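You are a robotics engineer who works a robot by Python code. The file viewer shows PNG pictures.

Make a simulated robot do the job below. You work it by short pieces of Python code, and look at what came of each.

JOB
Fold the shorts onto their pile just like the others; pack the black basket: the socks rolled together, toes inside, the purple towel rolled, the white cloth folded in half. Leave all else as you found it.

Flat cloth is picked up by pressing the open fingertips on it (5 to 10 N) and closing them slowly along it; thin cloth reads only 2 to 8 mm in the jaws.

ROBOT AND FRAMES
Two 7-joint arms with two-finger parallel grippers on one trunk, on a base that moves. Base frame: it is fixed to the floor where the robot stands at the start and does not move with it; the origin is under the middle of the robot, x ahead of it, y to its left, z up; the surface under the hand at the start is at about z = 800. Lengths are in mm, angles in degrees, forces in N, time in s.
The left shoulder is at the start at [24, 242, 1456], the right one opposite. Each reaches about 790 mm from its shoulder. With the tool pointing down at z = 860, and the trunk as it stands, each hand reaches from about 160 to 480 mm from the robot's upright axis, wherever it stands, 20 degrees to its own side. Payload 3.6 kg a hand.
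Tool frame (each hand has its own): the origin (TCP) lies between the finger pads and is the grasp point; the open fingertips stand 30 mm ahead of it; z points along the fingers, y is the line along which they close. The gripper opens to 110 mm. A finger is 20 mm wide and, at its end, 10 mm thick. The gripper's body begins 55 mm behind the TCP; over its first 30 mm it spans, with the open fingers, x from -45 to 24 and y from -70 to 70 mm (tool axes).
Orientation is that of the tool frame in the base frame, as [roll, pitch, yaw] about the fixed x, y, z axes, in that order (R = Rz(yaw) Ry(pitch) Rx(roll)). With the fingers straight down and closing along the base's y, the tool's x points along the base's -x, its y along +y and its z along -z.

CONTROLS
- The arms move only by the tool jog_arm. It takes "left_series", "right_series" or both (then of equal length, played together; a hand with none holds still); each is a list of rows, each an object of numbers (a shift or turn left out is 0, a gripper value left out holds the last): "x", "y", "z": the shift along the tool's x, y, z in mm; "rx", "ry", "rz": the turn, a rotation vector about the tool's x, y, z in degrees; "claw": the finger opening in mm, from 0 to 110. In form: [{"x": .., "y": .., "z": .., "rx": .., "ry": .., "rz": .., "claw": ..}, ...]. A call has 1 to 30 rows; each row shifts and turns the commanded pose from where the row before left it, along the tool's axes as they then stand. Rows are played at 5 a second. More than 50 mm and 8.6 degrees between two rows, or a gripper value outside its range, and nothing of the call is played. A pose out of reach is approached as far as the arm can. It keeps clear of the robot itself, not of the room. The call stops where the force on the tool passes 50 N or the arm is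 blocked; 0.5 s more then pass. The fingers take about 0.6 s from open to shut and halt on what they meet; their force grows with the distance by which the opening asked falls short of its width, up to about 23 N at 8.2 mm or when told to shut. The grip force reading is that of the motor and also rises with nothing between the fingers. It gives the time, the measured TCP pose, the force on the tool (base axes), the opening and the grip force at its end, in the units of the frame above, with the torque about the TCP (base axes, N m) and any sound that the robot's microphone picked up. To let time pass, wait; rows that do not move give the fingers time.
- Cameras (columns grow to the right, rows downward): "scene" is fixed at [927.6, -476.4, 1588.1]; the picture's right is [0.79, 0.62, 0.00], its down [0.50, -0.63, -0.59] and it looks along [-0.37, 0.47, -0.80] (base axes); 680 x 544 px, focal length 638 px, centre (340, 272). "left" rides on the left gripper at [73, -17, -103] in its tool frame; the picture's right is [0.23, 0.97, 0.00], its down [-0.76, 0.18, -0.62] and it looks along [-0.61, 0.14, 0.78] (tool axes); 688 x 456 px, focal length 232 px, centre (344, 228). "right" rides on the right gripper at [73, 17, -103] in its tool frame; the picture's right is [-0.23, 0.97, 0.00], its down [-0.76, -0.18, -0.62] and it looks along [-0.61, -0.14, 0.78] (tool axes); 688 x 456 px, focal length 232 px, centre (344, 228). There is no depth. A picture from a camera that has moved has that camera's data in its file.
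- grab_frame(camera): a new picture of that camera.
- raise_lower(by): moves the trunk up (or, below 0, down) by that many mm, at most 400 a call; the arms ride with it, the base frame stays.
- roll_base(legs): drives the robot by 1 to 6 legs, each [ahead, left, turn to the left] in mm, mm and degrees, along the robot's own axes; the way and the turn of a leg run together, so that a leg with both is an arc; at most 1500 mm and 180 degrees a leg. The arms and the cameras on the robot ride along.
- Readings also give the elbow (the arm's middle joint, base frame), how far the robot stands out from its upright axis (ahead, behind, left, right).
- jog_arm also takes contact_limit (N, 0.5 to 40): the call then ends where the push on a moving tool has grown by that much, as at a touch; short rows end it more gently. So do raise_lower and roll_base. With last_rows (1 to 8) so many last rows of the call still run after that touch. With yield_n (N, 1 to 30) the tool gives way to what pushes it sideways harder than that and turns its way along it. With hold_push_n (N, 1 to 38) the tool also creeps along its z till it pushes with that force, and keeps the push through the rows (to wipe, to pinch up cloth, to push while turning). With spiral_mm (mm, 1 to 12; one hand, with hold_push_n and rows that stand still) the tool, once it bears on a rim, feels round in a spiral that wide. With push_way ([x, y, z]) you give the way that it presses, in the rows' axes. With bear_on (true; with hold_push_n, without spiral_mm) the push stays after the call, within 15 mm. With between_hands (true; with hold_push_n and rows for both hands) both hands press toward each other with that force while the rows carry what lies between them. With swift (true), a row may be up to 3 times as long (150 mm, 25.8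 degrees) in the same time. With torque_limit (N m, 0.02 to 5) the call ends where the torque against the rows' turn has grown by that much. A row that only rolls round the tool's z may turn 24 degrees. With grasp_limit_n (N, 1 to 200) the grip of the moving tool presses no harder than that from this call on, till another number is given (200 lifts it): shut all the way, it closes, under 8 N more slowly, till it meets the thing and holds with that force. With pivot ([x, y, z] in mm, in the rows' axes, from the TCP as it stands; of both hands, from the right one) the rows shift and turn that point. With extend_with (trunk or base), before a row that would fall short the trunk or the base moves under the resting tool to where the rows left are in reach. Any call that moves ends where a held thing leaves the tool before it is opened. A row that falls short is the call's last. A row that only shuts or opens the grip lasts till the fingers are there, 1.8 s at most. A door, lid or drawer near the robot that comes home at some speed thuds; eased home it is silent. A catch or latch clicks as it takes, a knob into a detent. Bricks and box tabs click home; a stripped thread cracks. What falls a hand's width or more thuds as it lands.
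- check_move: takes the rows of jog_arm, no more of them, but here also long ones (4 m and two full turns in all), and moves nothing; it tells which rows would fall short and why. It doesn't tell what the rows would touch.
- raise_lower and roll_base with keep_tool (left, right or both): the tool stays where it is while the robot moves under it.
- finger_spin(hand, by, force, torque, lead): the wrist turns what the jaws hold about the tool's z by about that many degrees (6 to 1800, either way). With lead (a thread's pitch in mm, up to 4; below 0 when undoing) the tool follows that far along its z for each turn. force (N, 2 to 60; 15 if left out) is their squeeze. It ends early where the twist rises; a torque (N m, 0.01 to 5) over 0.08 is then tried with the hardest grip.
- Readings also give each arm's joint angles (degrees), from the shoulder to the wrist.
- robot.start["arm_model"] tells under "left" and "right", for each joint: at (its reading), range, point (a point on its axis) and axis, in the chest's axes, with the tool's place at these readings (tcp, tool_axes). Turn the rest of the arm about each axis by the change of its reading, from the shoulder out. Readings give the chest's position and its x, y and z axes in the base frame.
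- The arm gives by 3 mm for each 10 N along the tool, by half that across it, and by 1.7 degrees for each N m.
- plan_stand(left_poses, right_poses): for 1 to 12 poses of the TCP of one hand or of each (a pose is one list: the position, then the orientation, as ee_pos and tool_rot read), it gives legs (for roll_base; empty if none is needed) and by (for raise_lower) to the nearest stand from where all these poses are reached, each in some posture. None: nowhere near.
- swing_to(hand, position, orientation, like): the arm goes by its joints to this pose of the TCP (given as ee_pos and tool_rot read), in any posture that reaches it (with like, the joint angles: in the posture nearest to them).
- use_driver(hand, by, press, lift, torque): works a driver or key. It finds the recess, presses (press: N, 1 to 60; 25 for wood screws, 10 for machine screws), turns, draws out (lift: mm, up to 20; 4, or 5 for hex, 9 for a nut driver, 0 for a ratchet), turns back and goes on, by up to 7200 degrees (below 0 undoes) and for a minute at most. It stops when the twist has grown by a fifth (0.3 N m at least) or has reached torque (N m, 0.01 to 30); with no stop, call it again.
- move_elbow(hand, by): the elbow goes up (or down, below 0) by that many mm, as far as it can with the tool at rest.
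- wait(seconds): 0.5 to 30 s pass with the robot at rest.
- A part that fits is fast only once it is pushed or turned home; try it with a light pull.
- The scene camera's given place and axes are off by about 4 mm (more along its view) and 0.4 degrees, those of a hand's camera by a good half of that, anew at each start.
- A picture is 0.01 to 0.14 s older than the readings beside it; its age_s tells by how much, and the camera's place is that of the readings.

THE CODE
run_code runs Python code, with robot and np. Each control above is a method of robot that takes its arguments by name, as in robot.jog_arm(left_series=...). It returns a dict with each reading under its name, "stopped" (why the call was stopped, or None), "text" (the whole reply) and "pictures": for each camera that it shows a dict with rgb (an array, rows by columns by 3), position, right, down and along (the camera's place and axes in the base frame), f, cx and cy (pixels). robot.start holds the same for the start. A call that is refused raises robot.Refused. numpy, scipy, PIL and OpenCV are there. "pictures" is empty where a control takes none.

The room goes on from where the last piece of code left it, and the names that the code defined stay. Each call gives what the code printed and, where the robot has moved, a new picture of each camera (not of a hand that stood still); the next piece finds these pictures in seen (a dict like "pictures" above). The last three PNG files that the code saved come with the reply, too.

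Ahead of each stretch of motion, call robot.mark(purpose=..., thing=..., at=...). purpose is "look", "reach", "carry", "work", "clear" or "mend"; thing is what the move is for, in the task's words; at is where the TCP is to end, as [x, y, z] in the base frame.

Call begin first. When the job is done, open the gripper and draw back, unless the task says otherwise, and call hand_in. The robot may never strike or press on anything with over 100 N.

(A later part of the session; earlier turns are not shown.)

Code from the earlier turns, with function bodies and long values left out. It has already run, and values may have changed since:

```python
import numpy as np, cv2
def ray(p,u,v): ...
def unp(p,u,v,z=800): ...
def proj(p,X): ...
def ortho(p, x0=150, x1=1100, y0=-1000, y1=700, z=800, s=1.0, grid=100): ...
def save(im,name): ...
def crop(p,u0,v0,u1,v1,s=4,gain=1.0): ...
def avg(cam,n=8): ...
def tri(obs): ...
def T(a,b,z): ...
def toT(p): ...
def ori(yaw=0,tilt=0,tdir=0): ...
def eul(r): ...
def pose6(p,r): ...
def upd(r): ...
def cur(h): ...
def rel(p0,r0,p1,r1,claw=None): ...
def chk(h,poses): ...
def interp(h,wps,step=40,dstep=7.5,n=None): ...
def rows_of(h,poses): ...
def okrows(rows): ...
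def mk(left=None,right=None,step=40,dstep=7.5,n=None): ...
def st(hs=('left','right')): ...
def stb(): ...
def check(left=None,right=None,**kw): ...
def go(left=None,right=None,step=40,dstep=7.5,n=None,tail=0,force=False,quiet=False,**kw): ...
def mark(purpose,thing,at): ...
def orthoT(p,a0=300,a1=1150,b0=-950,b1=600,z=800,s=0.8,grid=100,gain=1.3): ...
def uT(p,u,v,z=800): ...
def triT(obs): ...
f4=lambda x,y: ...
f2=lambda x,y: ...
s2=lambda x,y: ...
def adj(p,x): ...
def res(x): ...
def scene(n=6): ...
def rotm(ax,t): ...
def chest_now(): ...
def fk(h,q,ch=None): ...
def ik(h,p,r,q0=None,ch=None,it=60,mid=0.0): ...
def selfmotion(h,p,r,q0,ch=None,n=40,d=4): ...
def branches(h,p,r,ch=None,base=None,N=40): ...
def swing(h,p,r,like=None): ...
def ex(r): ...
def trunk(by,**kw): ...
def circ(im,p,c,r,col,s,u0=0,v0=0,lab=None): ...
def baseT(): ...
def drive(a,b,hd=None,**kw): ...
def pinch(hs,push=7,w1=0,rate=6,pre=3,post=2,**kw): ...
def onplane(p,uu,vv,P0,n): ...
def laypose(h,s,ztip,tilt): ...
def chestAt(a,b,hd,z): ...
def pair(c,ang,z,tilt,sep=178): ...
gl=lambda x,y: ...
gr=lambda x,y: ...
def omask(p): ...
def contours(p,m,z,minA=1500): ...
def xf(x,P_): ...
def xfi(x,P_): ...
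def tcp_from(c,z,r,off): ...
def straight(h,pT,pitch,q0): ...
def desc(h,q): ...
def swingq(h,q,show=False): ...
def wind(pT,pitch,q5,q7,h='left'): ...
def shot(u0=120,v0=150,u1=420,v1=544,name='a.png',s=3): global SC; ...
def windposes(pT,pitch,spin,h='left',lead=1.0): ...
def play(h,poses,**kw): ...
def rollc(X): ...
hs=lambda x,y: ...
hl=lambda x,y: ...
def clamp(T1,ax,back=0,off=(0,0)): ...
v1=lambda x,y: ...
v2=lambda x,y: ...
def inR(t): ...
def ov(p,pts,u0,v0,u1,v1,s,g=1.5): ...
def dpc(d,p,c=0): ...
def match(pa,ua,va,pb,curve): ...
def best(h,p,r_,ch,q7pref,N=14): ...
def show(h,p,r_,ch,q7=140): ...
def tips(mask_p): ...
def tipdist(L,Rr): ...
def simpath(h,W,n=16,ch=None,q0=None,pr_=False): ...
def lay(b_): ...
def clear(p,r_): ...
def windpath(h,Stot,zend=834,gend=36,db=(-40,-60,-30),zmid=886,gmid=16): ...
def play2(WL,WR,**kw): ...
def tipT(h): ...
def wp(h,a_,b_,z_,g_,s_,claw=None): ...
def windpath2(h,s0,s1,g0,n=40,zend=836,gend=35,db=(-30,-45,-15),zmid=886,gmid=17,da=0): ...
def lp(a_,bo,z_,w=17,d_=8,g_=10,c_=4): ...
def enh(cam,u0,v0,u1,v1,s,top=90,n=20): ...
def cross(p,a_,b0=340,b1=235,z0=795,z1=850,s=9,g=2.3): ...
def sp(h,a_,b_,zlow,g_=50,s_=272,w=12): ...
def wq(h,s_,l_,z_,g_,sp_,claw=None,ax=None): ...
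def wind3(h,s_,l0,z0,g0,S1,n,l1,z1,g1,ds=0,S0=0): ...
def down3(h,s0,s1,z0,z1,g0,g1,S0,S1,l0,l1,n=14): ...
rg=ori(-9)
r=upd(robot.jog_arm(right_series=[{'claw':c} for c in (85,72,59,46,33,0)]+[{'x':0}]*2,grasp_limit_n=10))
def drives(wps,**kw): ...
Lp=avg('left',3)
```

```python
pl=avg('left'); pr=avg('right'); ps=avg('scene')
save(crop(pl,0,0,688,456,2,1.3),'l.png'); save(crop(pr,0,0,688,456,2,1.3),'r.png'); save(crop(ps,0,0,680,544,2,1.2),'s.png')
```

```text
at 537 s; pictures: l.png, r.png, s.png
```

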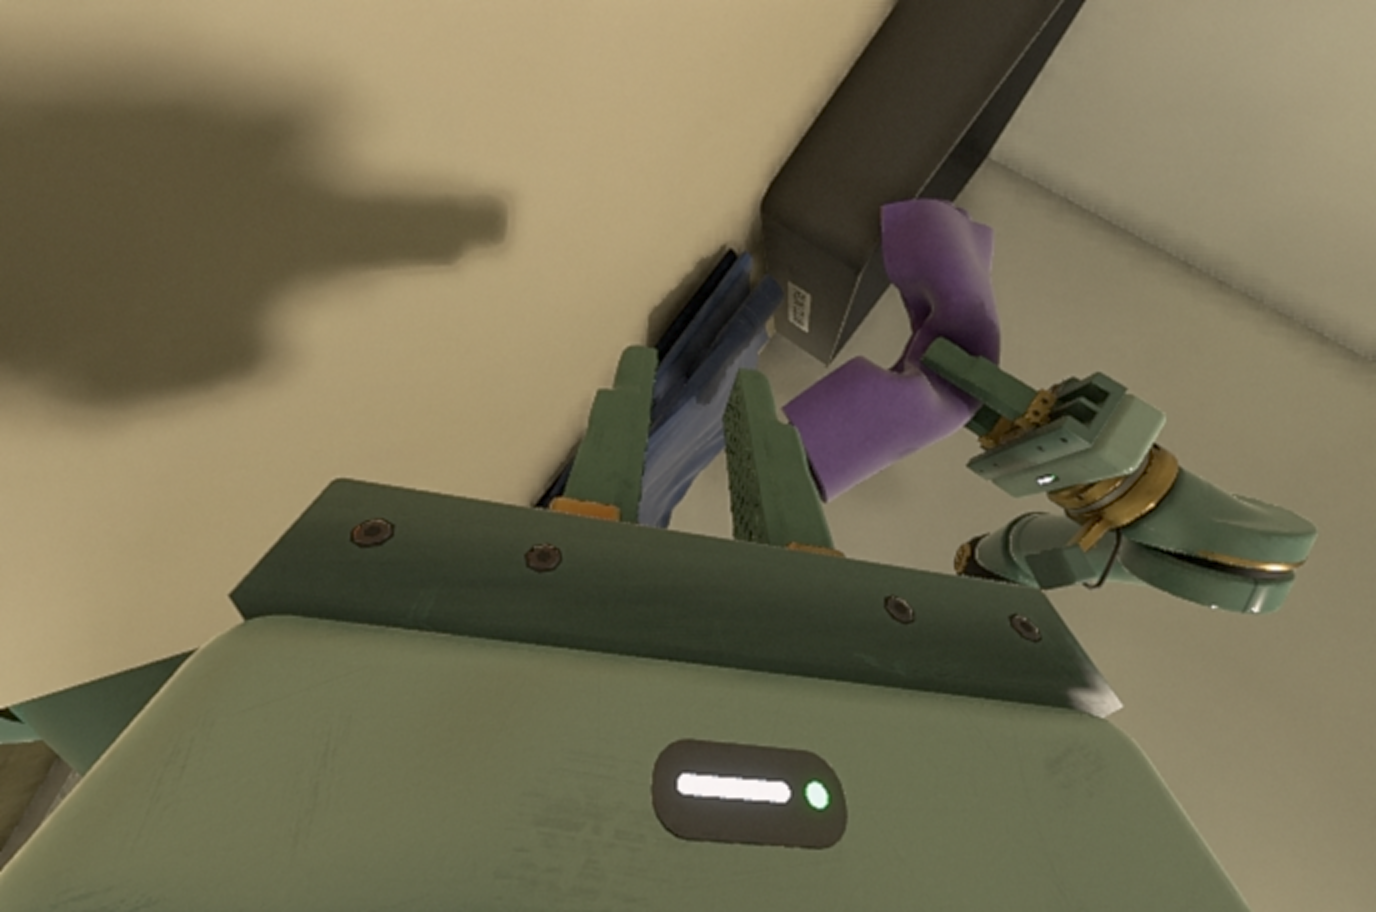

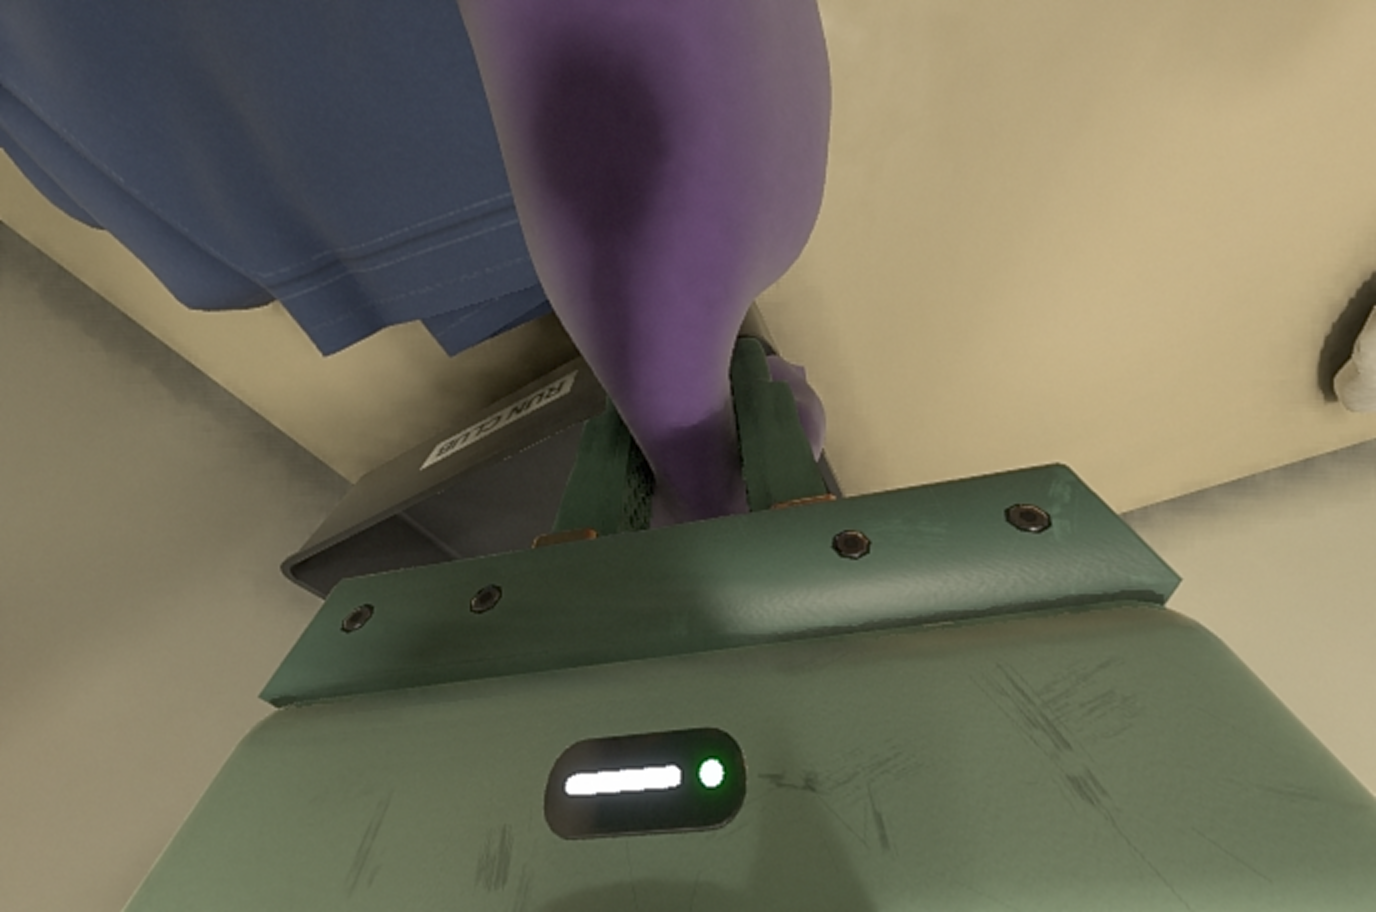

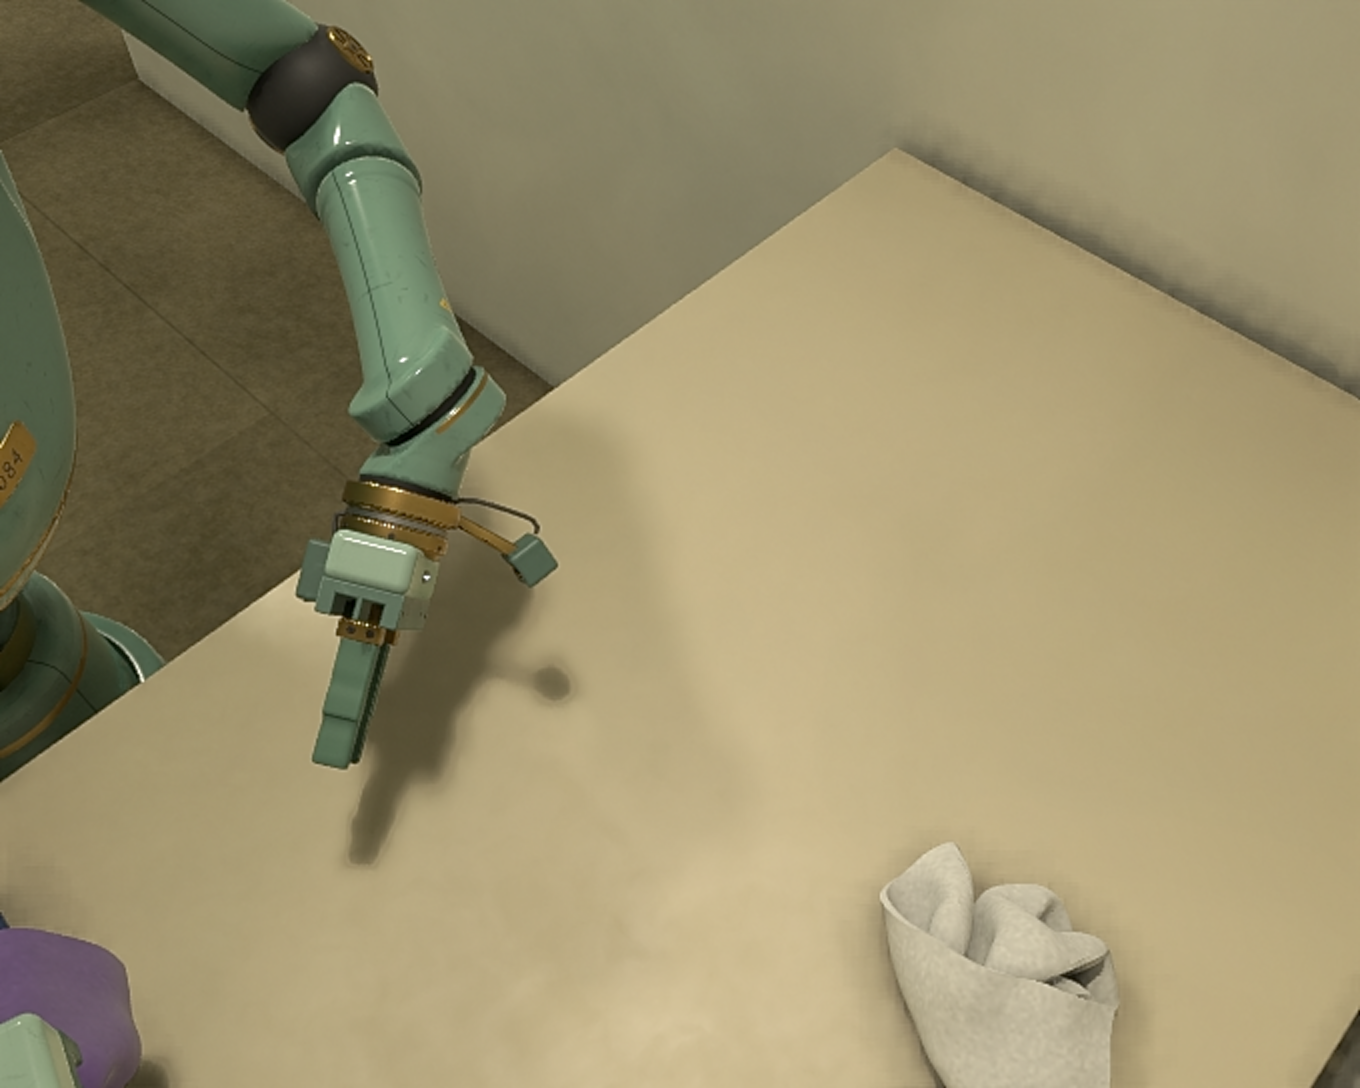

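```python
W=[(T(830,-590,1015),ori(45,10,0)),(T(930,-645,1005),ori(85,17,0)),(T(985,-650,985),ori(90,20,0)),(T(985,-650,935),ori(90,20,0))]
print(check(right=W))
print(simpath('right',W+[(T(950,-650,845),ori(90,20,0))],n=20,pr_=True))
```

```text
every row is in reach
   0.0 [33, 79, -44, 126, 104, -101, 118] tcp [ 718. -501. 1007.] elb [ 629. -773. 1236.] dir -18 pitch -89 cam 171 px [-10. 621.]
   0.0 [32, 81, -43, 125, 103, -99, 108] tcp [ 732. -513. 1010.] elb [ 626. -779. 1245.] dir -19 pitch -88 cam 162 px [-18. 647.]
   0.0 [31, 83, -43, 123, 102, -97, 97] tcp [ 745. -525. 1011.] elb [ 622. -784. 1254.] dir -18 pitch -86 cam 157 px [-26. 674.]
   0.0 [30, 85, -42, 121, 101, -94, 87] tcp [ 759. -537. 1013.] elb [ 619. -788. 1262.] dir -15 pitch -85 cam 153 px [-33. 703.]
   0.0 [30, 86, -42, 119, 100, -91, 76] tcp [ 774. -549. 1014.] elb [ 617. -791. 1269.] dir -12 pitch -84 cam 149 px [-40. 734.]
   0.0 [29, 88, -42, 117, 100, -89, 65] tcp [ 788. -560. 1014.] elb [ 615. -793. 1275.] dir -9 pitch -83 cam 145 px [-46. 766.]
   0.0 [29, 89, -42, 114, 99, -86, 54] tcp [ 803. -572. 1015.] elb [ 613. -795. 1280.] dir -6 pitch -82 cam 141 px [-52. 800.]
   0.0 [29, 89, -42, 111, 99, -83, 43] tcp [ 819. -582. 1015.] elb [ 612. -796. 1283.] dir -2 pitch -81 cam 138 px [-57. 836.]
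   0.0 [29, 89, -42, 108, 98, -81, 32] tcp [ 834. -593. 1015.] elb [ 612. -796. 1284.] dir -1 pitch -80 cam 132 px [-62. 873.]
   0.0 [29, 89, -41, 105, 98, -80, 22] tcp [ 849. -604. 1015.] elb [ 612. -796. 1282.] dir -2 pitch -78 cam 124 px [-67. 912.]
   0.0 [29, 89, -41, 101, 97, -78, 12] tcp [ 864. -615. 1014.] elb [ 613. -795. 1280.] dir -3 pitch -77 cam 117 px [-73. 953.]
   0.0 [29, 88, -41, 98, 96, -77, 2] tcp [ 880. -625. 1012.] elb [ 614. -793. 1276.] dir -3 pitch -76 cam 110 px [-77. 996.]
   0.0 [29, 86, -41, 93, 96, -76, -9] tcp [ 898. -634. 1010.] elb [ 617. -790. 1268.] dir -2 pitch -75 cam 104 px [ -77. 1042.]
   0.0 [31, 83, -40, 88, 95, -76, -20] tcp [ 918. -642. 1007.] elb [ 622. -784. 1256.] dir -1 pitch -74 cam 98 px [ -72. 1093.]
   0.0 [34, 78, -38, 79, 93, -77, -31] tcp [ 948. -647. 1002.] elb [ 632. -769. 1233.] dir -0 pitch -72 cam 93 px [ -53. 1159.]
   0.1 [39, 69, -37, 67, 88, -77, -42] tcp [ 985. -650.  987.] elb [ 648. -740. 1206.] dir -0 pitch -70 cam 90 px [ -14. 1225.]
   0.0 [37, 66, -37, 63, 85, -72, -45] tcp [ 985. -650.  952.] elb [ 649. -731. 1190.] dir 0 pitch -70 cam 90 px [  11. 1191.]
   0.1 [36, 63, -38, 58, 82, -67, -48] tcp [ 983. -650.  914.] elb [ 649. -720. 1173.] dir 0 pitch -70 cam 90 px [  33. 1155.]
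   0.0 [32, 61, -39, 57, 80, -61, -49] tcp [ 970. -650.  879.] elb [ 643. -717. 1159.] dir 0 pitch -70 cam 90 px [  42. 1109.]
   0.0 [28, 60, -40, 58, 77, -56, -48] tcp [ 950. -650.  845.] elb [ 634. -721. 1148.] dir 0 pitch -70 cam 90 px [  44. 1059.]
(np.float64(0.14945074666369965), array([ 27.92855794,  60.1847654 , -39.51893511,  57.53822825,
        77.17163059, -55.92909916, -47.94298417]))
at 537 s; pictures: scene
```

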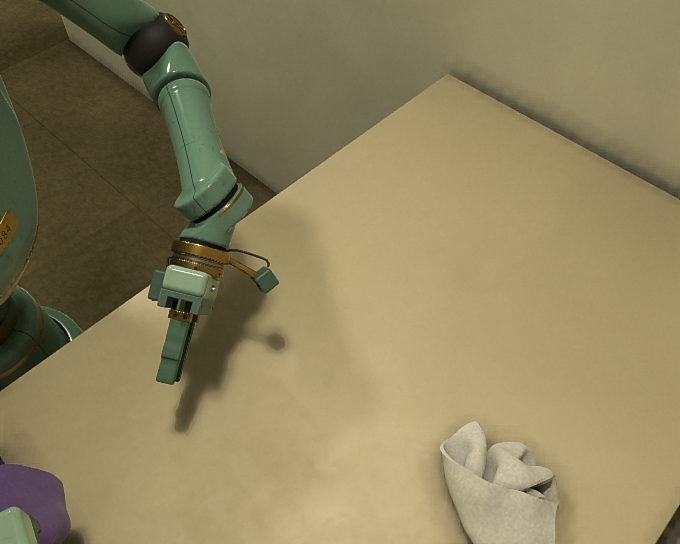

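```python
mark('carry','purple towel',T(950,-650,845))
r=go(right=[(T(830,-590,1012),ori(45,10,0)),(T(930,-645,1002),ori(85,17,0)),(T(975,-650,985),ori(90,20,0))],step=25,dstep=5.5,tail=2)
pl=avg('left'); pr=avg('right')
save(crop(pl,0,0,688,456,2,1.3),'l.png'); save(crop(pr,0,0,688,456,2,1.3),'r.png')
```

```text
["right joints allow a turn about the tool's z of: [210.0, -130.0]"]
right T [ 974.  -651.3  984.4] z [ 0.34 -0.   -0.94] y [-0.94 -0.   -0.34] w 23.3 g 8.6 F [ 0.2 -0.5  0.1] q [36, 72, -38, 71, 88, -75, -40] elb [ 642. -752. 1212.]
at 542 s; pictures: scene, right, l.png, r.png
```

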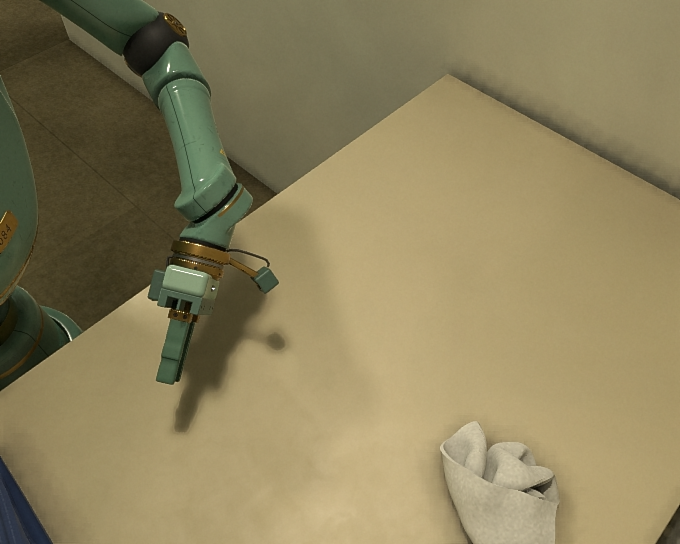

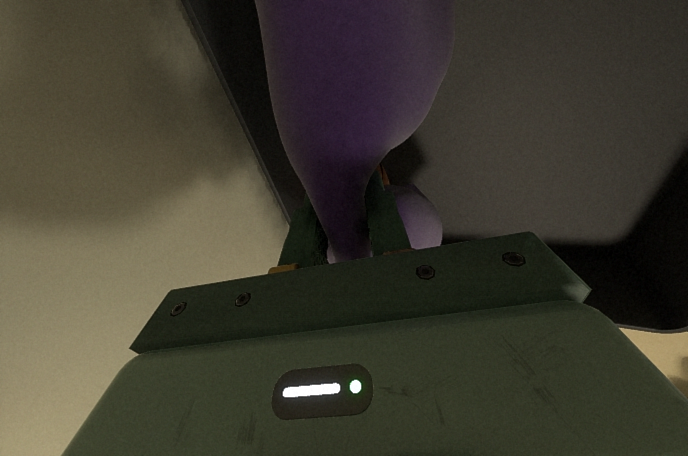

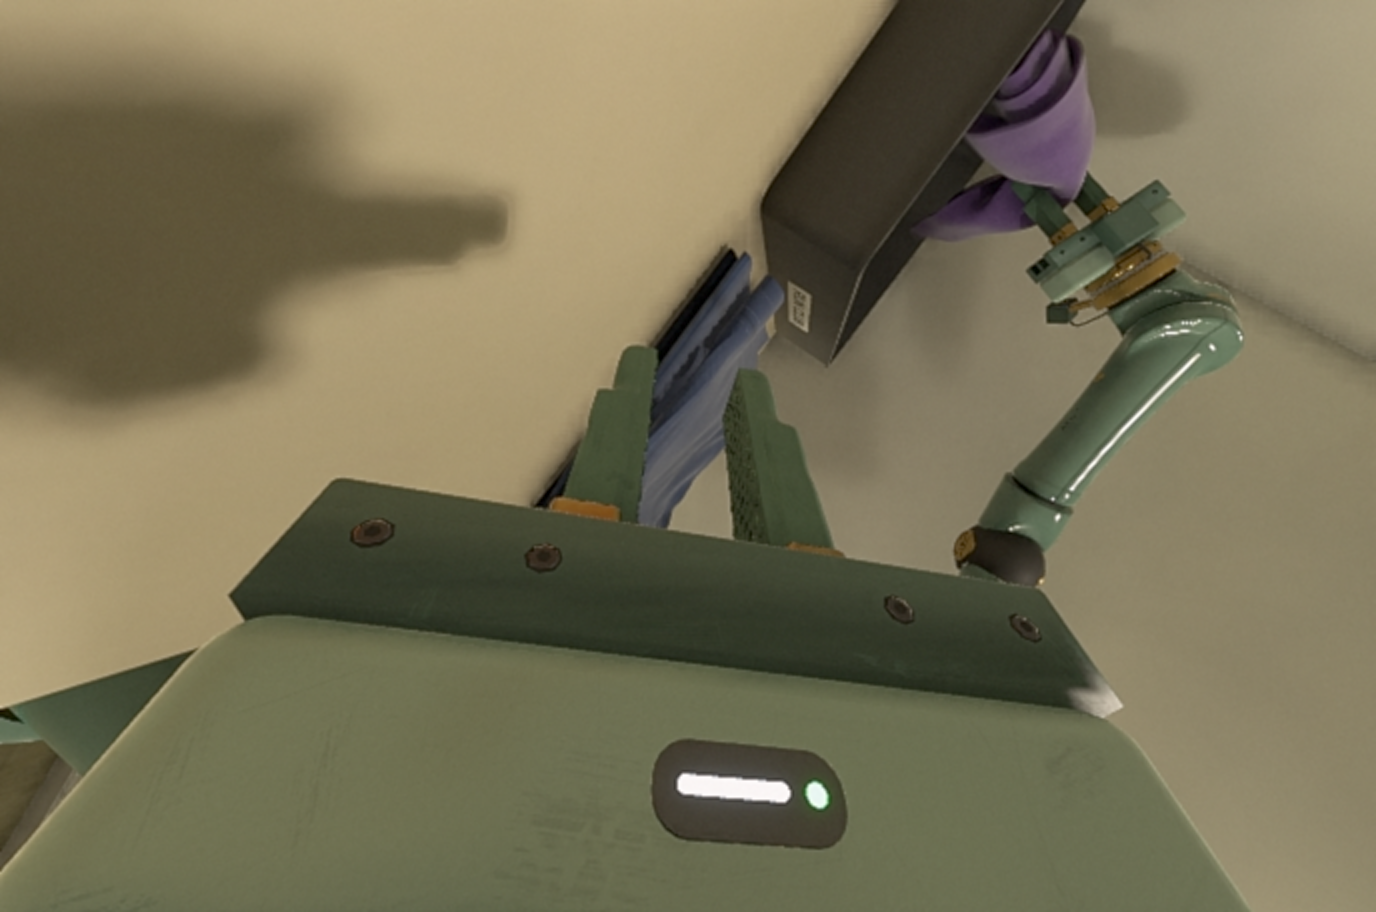

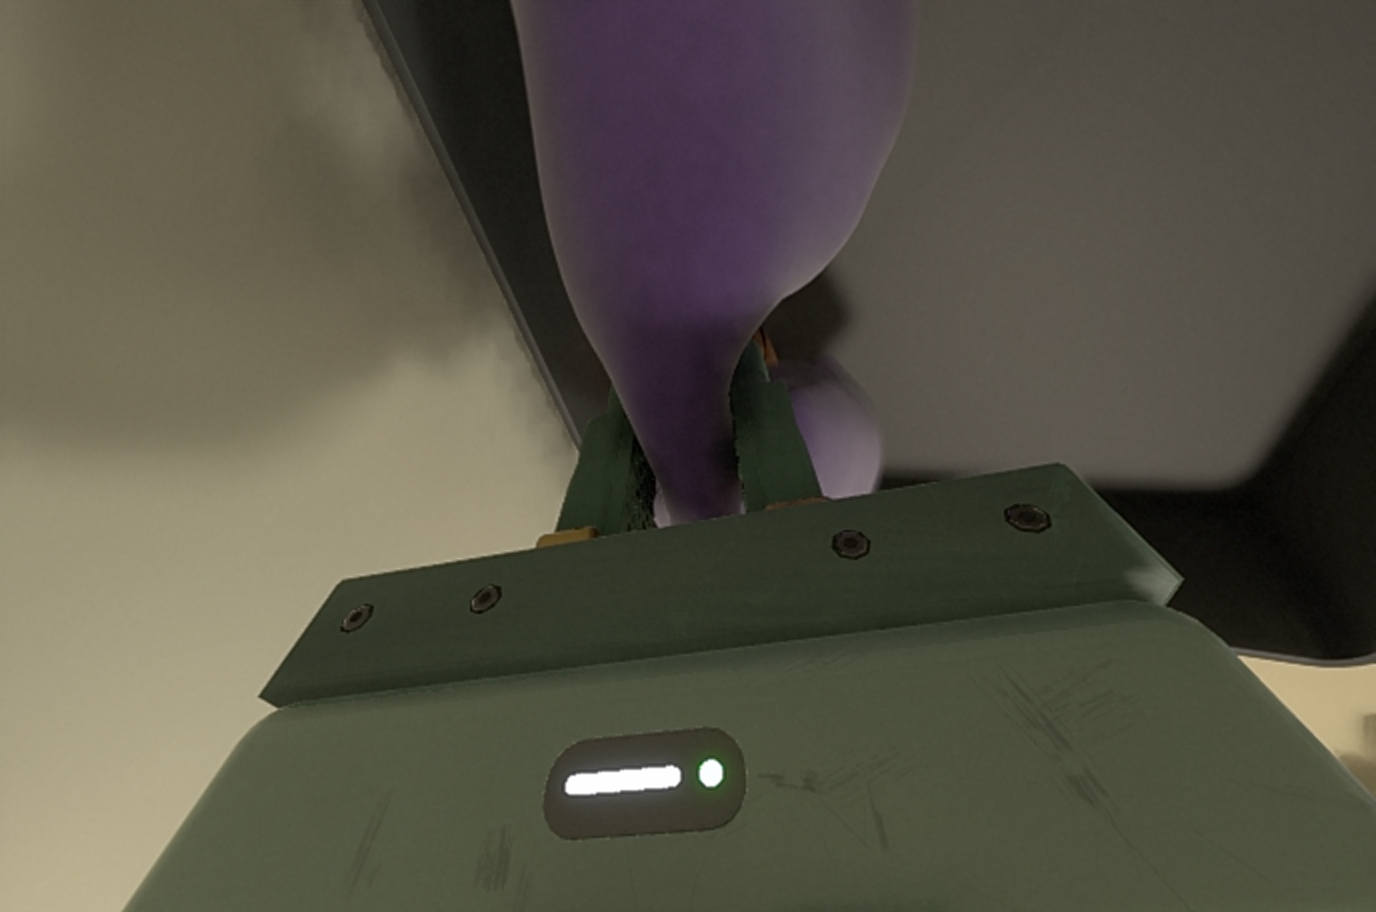

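```python
st()
pl=avg('left'); pr=avg('right')
def onb(p,u,v,b):
    o=toT(np.array(p['position'])); x=toT(unp(p,u,v,0)) if False else None
    d=np.array(p['along'])+(u-p['cx'])/p['f']*np.array(p['right'])+(v-p['cy'])/p['f']*np.array(p['down'])
    d=toT(d); return (o+d*(b-o[1])/d[1]).round()
for nm,(u,v),b in [('end far',(1060/2,32/2),-510),('end top',(1085/2,70/2),-510),('end core',(1000/2,100/2),-510),('tail',(968/2,135/2),-520),('far tail',(915/2,232/2),-780)]:
    print(nm,onb(pl,u,v,b))
save(crop(pl,430,0,630,180,6,1.4),'l.png')
```

```text
left T [ 570.6 -237.7  917.6] z [ 0.41 -0.75 -0.52] y [ 0.42 -0.35  0.84] w 24.7 g 0.0 F [ 0.1 -0.1  0.8] q [38, 23, -68, 94, 97, -50, -120] elb [ 229.   20. 1053.]
right T [ 974.  -651.3  984.4] z [ 0.34 -0.   -0.94] y [-0.94 -0.   -0.34] w 23.3 g 8.6 F [ 0.2 -0.5  0.1] q [36, 72, -38, 71, 88, -75, -40] elb [ 642. -752. 1212.]
end far [ 969. -510.  902.]
end top [ 953. -510.  935.]
end core [ 907. -510.  897.]
tail [ 882. -520.  893.]
far tail [ 936. -780.  884.]
at 543 s; pictures: l.png
```

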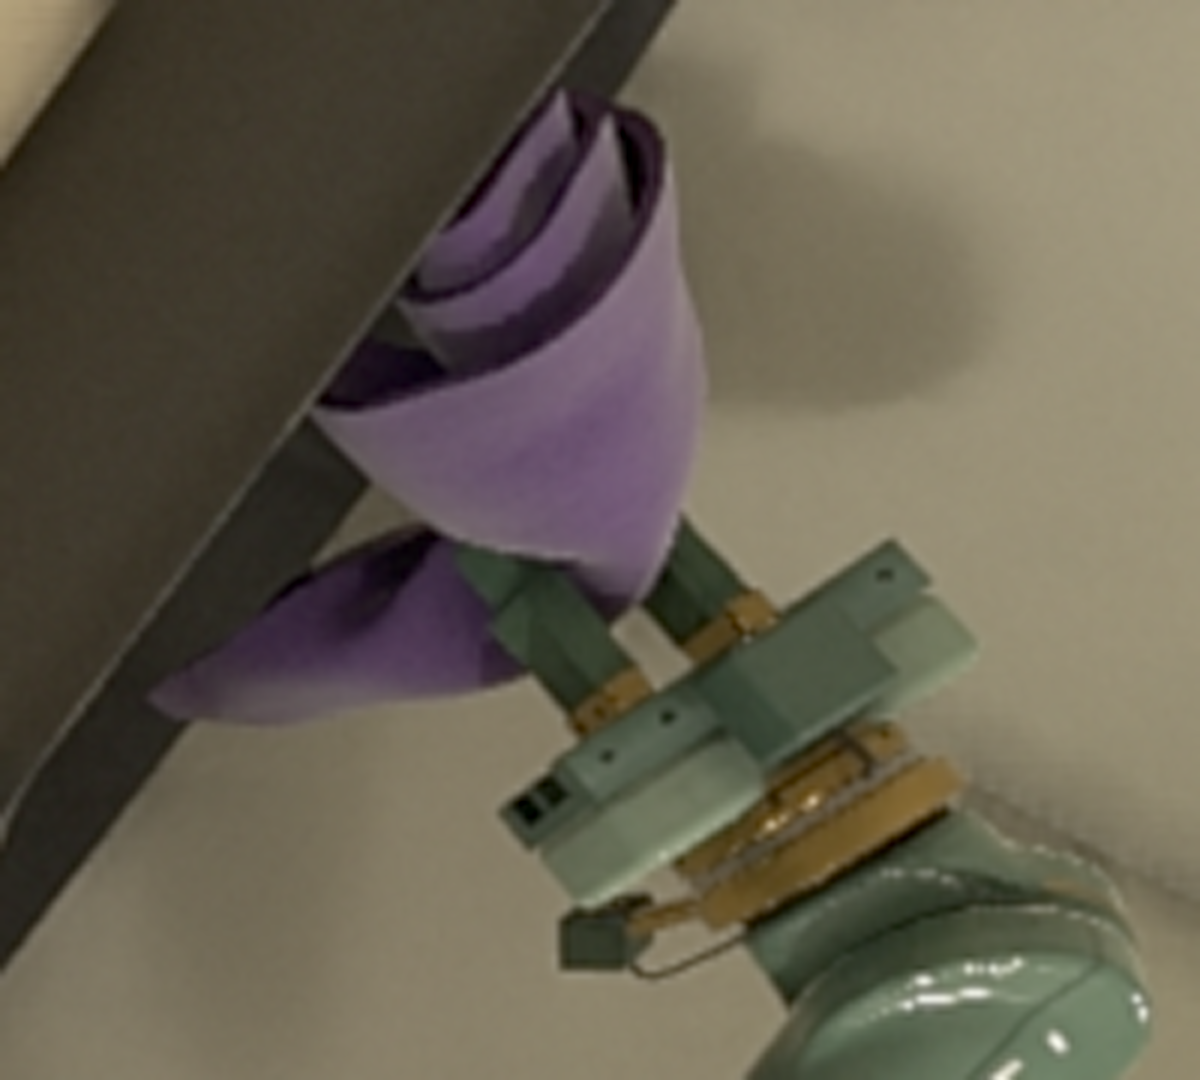

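```python
for tl in (12,8,4):
    W=[(T(972,-650,915),ori(90,16,0)),(T(958,-650,875),ori(90,(16+tl)/2,0)),(T(942,-650,845),ori(90,tl,0))]
    print(tl,check(right=W)); print(simpath('right',W,n=8))
```

```text
12 every row is in reach
(np.float64(0.015818611700307933), array([ 32.91940302,  57.94662158, -40.2786088 ,  51.61373479,
        85.10086228, -66.59358174, -51.531339  ]))
8 every row is in reach
(np.float64(0.021653567991092113), array([ 36.78714873,  55.38577401, -40.24840234,  45.48537297,
        87.85628929, -72.23348926, -54.39889367]))
4 every row is in reach
(np.float64(0.07925908120646621), array([ 41.44701573,  52.19564791, -40.3517608 ,  37.55476635,
        89.61528459, -77.51129792, -57.73627869]))
at 543 s; pictures: scene
```

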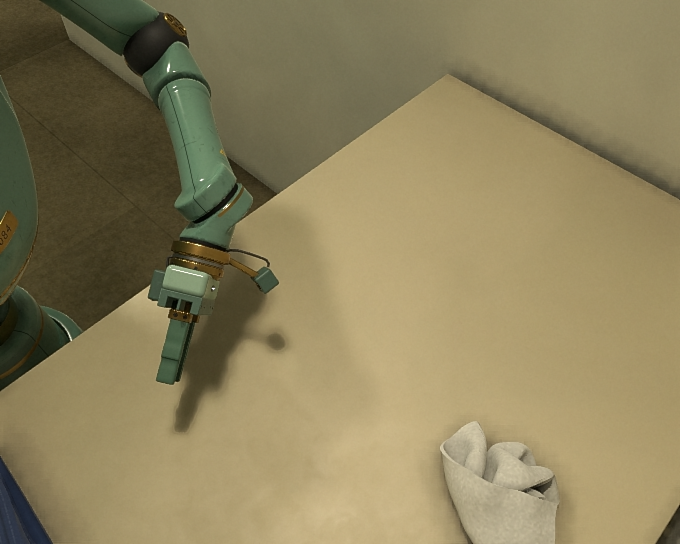

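```python
mark('carry','purple towel',T(942,-650,847))
r=go(right=[(T(975,-650,925),ori(90,16,0)),(T(966,-650,890),ori(90,16,0)),(T(952,-650,865),ori(90,17,0))],step=12,quiet=True)
r=go(right=[(T(942,-650,848),ori(90,18,0))],step=5,contact_limit=8,tail=2)
pr=avg('right')
save(crop(pr,0,0,688,456,2,1.5),'r.png')
```

```text
["right joints allow a turn about the tool's z of: [220.0, -120.0]"]
["right joints allow a turn about the tool's z of: [220.0, -120.0]"]
right T [ 941.8 -649.9  849.3] z [ 0.32 -0.   -0.95] y [-0.95  0.   -0.32] w 23.0 g 8.3 F [0.1 0.  4.8] q [27, 62, -40, 60, 79, -58, -46] elb [ 632. -727. 1153.]
at 547 s; pictures: scene, right, r.png
```

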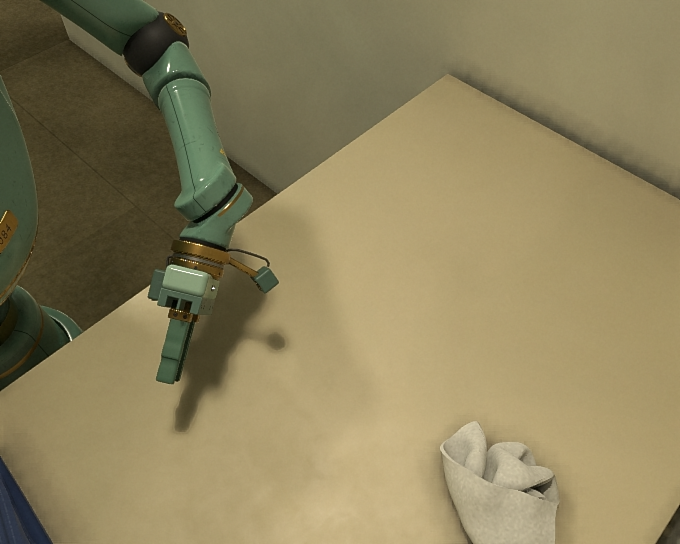

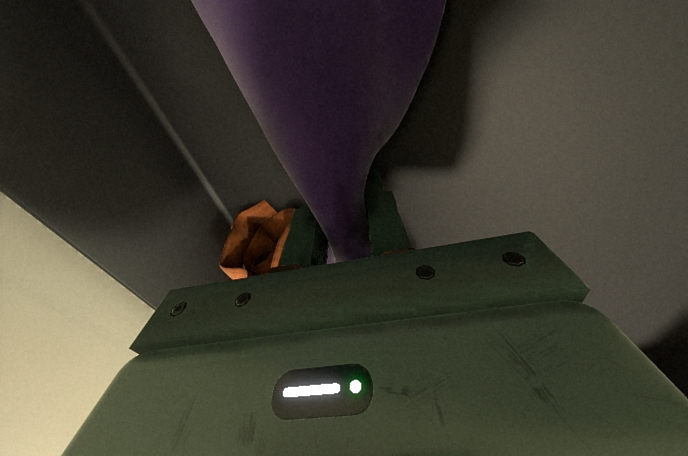

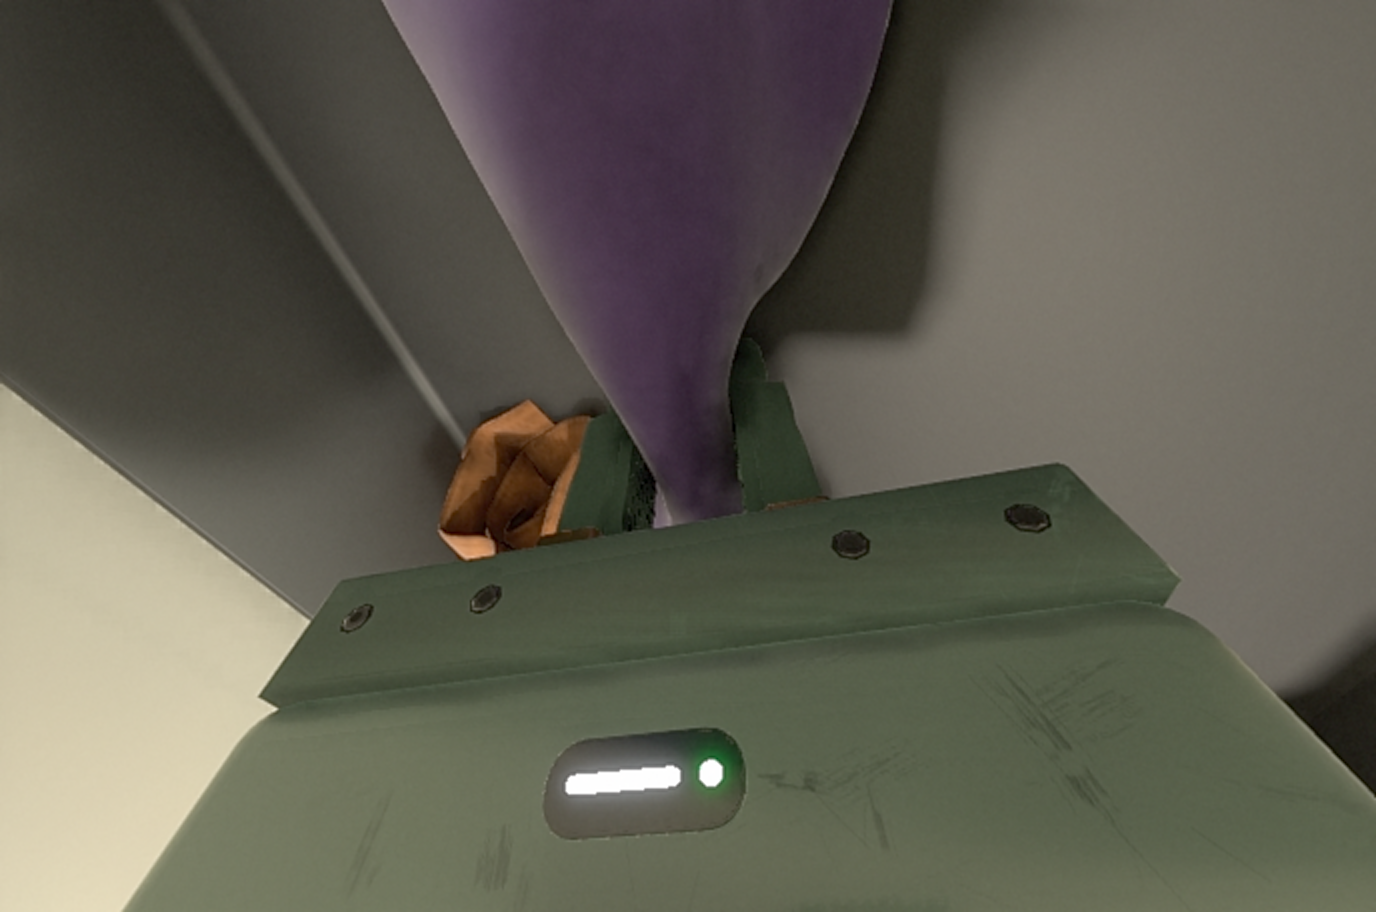

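```python
mark('clear','purple towel',T(900,-650,1010))
r=go(right=[(T(942,-650,851),ori(90,18,0),55),(T(942,-650,855),ori(90,18,0),88)],n=8,quiet=True)
r=go(right=[(T(938,-650,880),ori(90,17,0),92),(T(925,-650,930),ori(90,15,0),92),(T(900,-660,1010),ori(90,12,0),80)],step=22,tail=1)
pr=avg('right')
save(crop(pr,0,0,688,456,2,1.5),'r.png')
```

```text
["right joints allow a turn about the tool's z of: [220.0, -120.0]"]
["right joints allow a turn about the tool's z of: [200.0, -140.0]"]
right T [ 900.5 -659.7 1010.5] z [ 0.2   0.   -0.98] y [-0.98 -0.   -0.2 ] w 80.2 g 0.1 F [ 0.4 -0.4  0.6] q [26, 87, -36, 88, 102, -78, -31] elb [ 615. -793. 1272.]
at 552 s; pictures: scene, right, r.png
```

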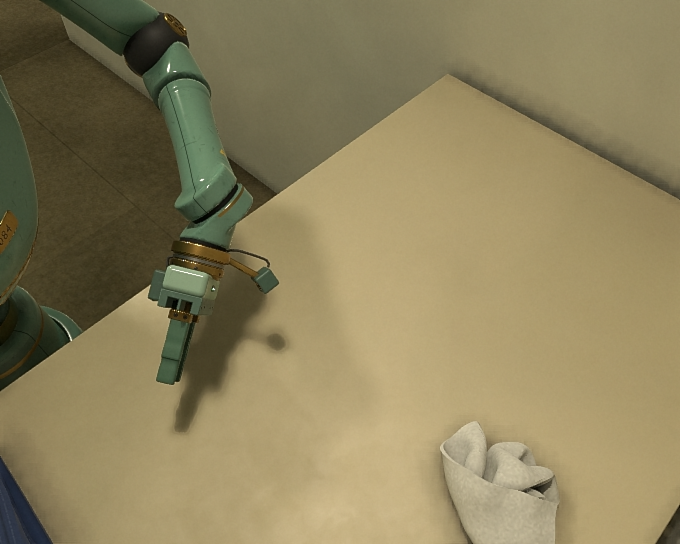

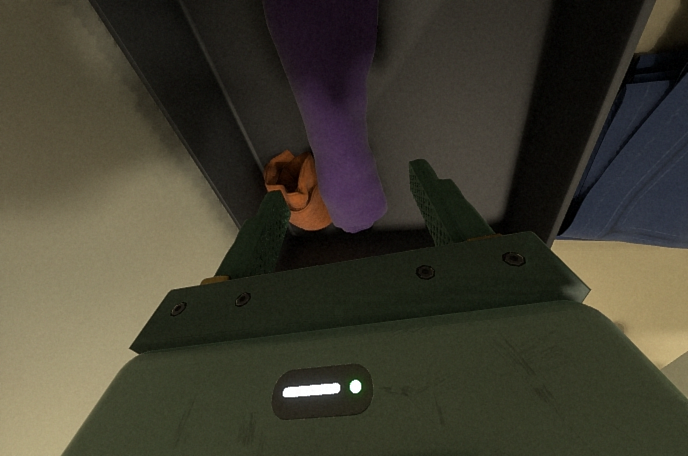

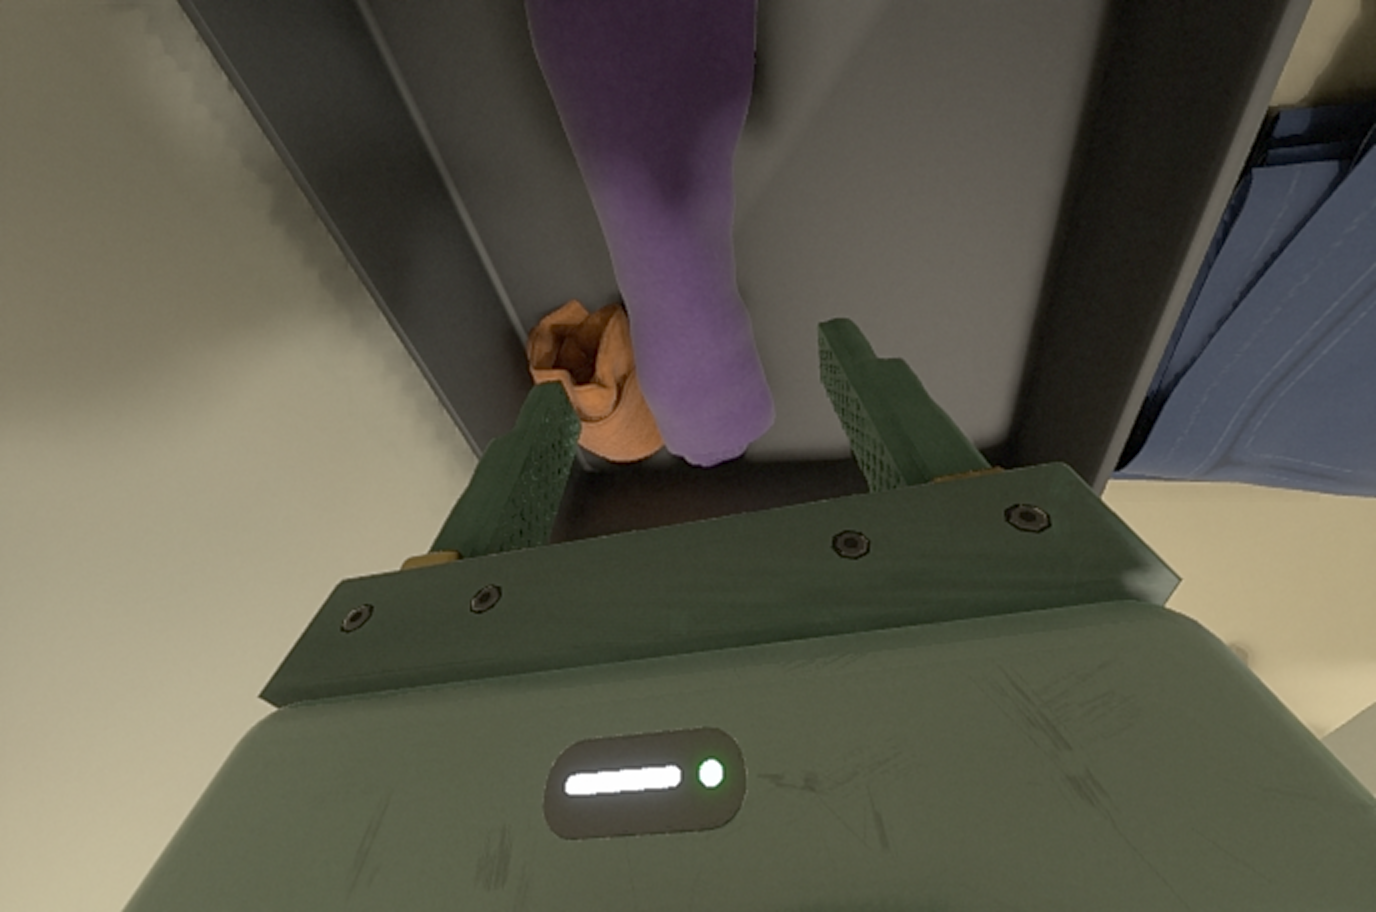

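```python
save(orthoT(pr,700,1150,-880,-420,z=835,s=2,grid=50,gain=1.6),'o.png')
ps=scene(10) if 'scene' in globals() else avg('scene')
print(type(ps))
ps=avg('scene',12)
save(crop(ps,400,390,600,544,6,1.0),'s.png')
save(orthoT(ps,780,1100,-200,120,z=830,s=3,grid=50,gain=1.0),'so.png')
```

```text
<class 'dict'>
at 552 s; pictures: o.png, s.png, so.png
```

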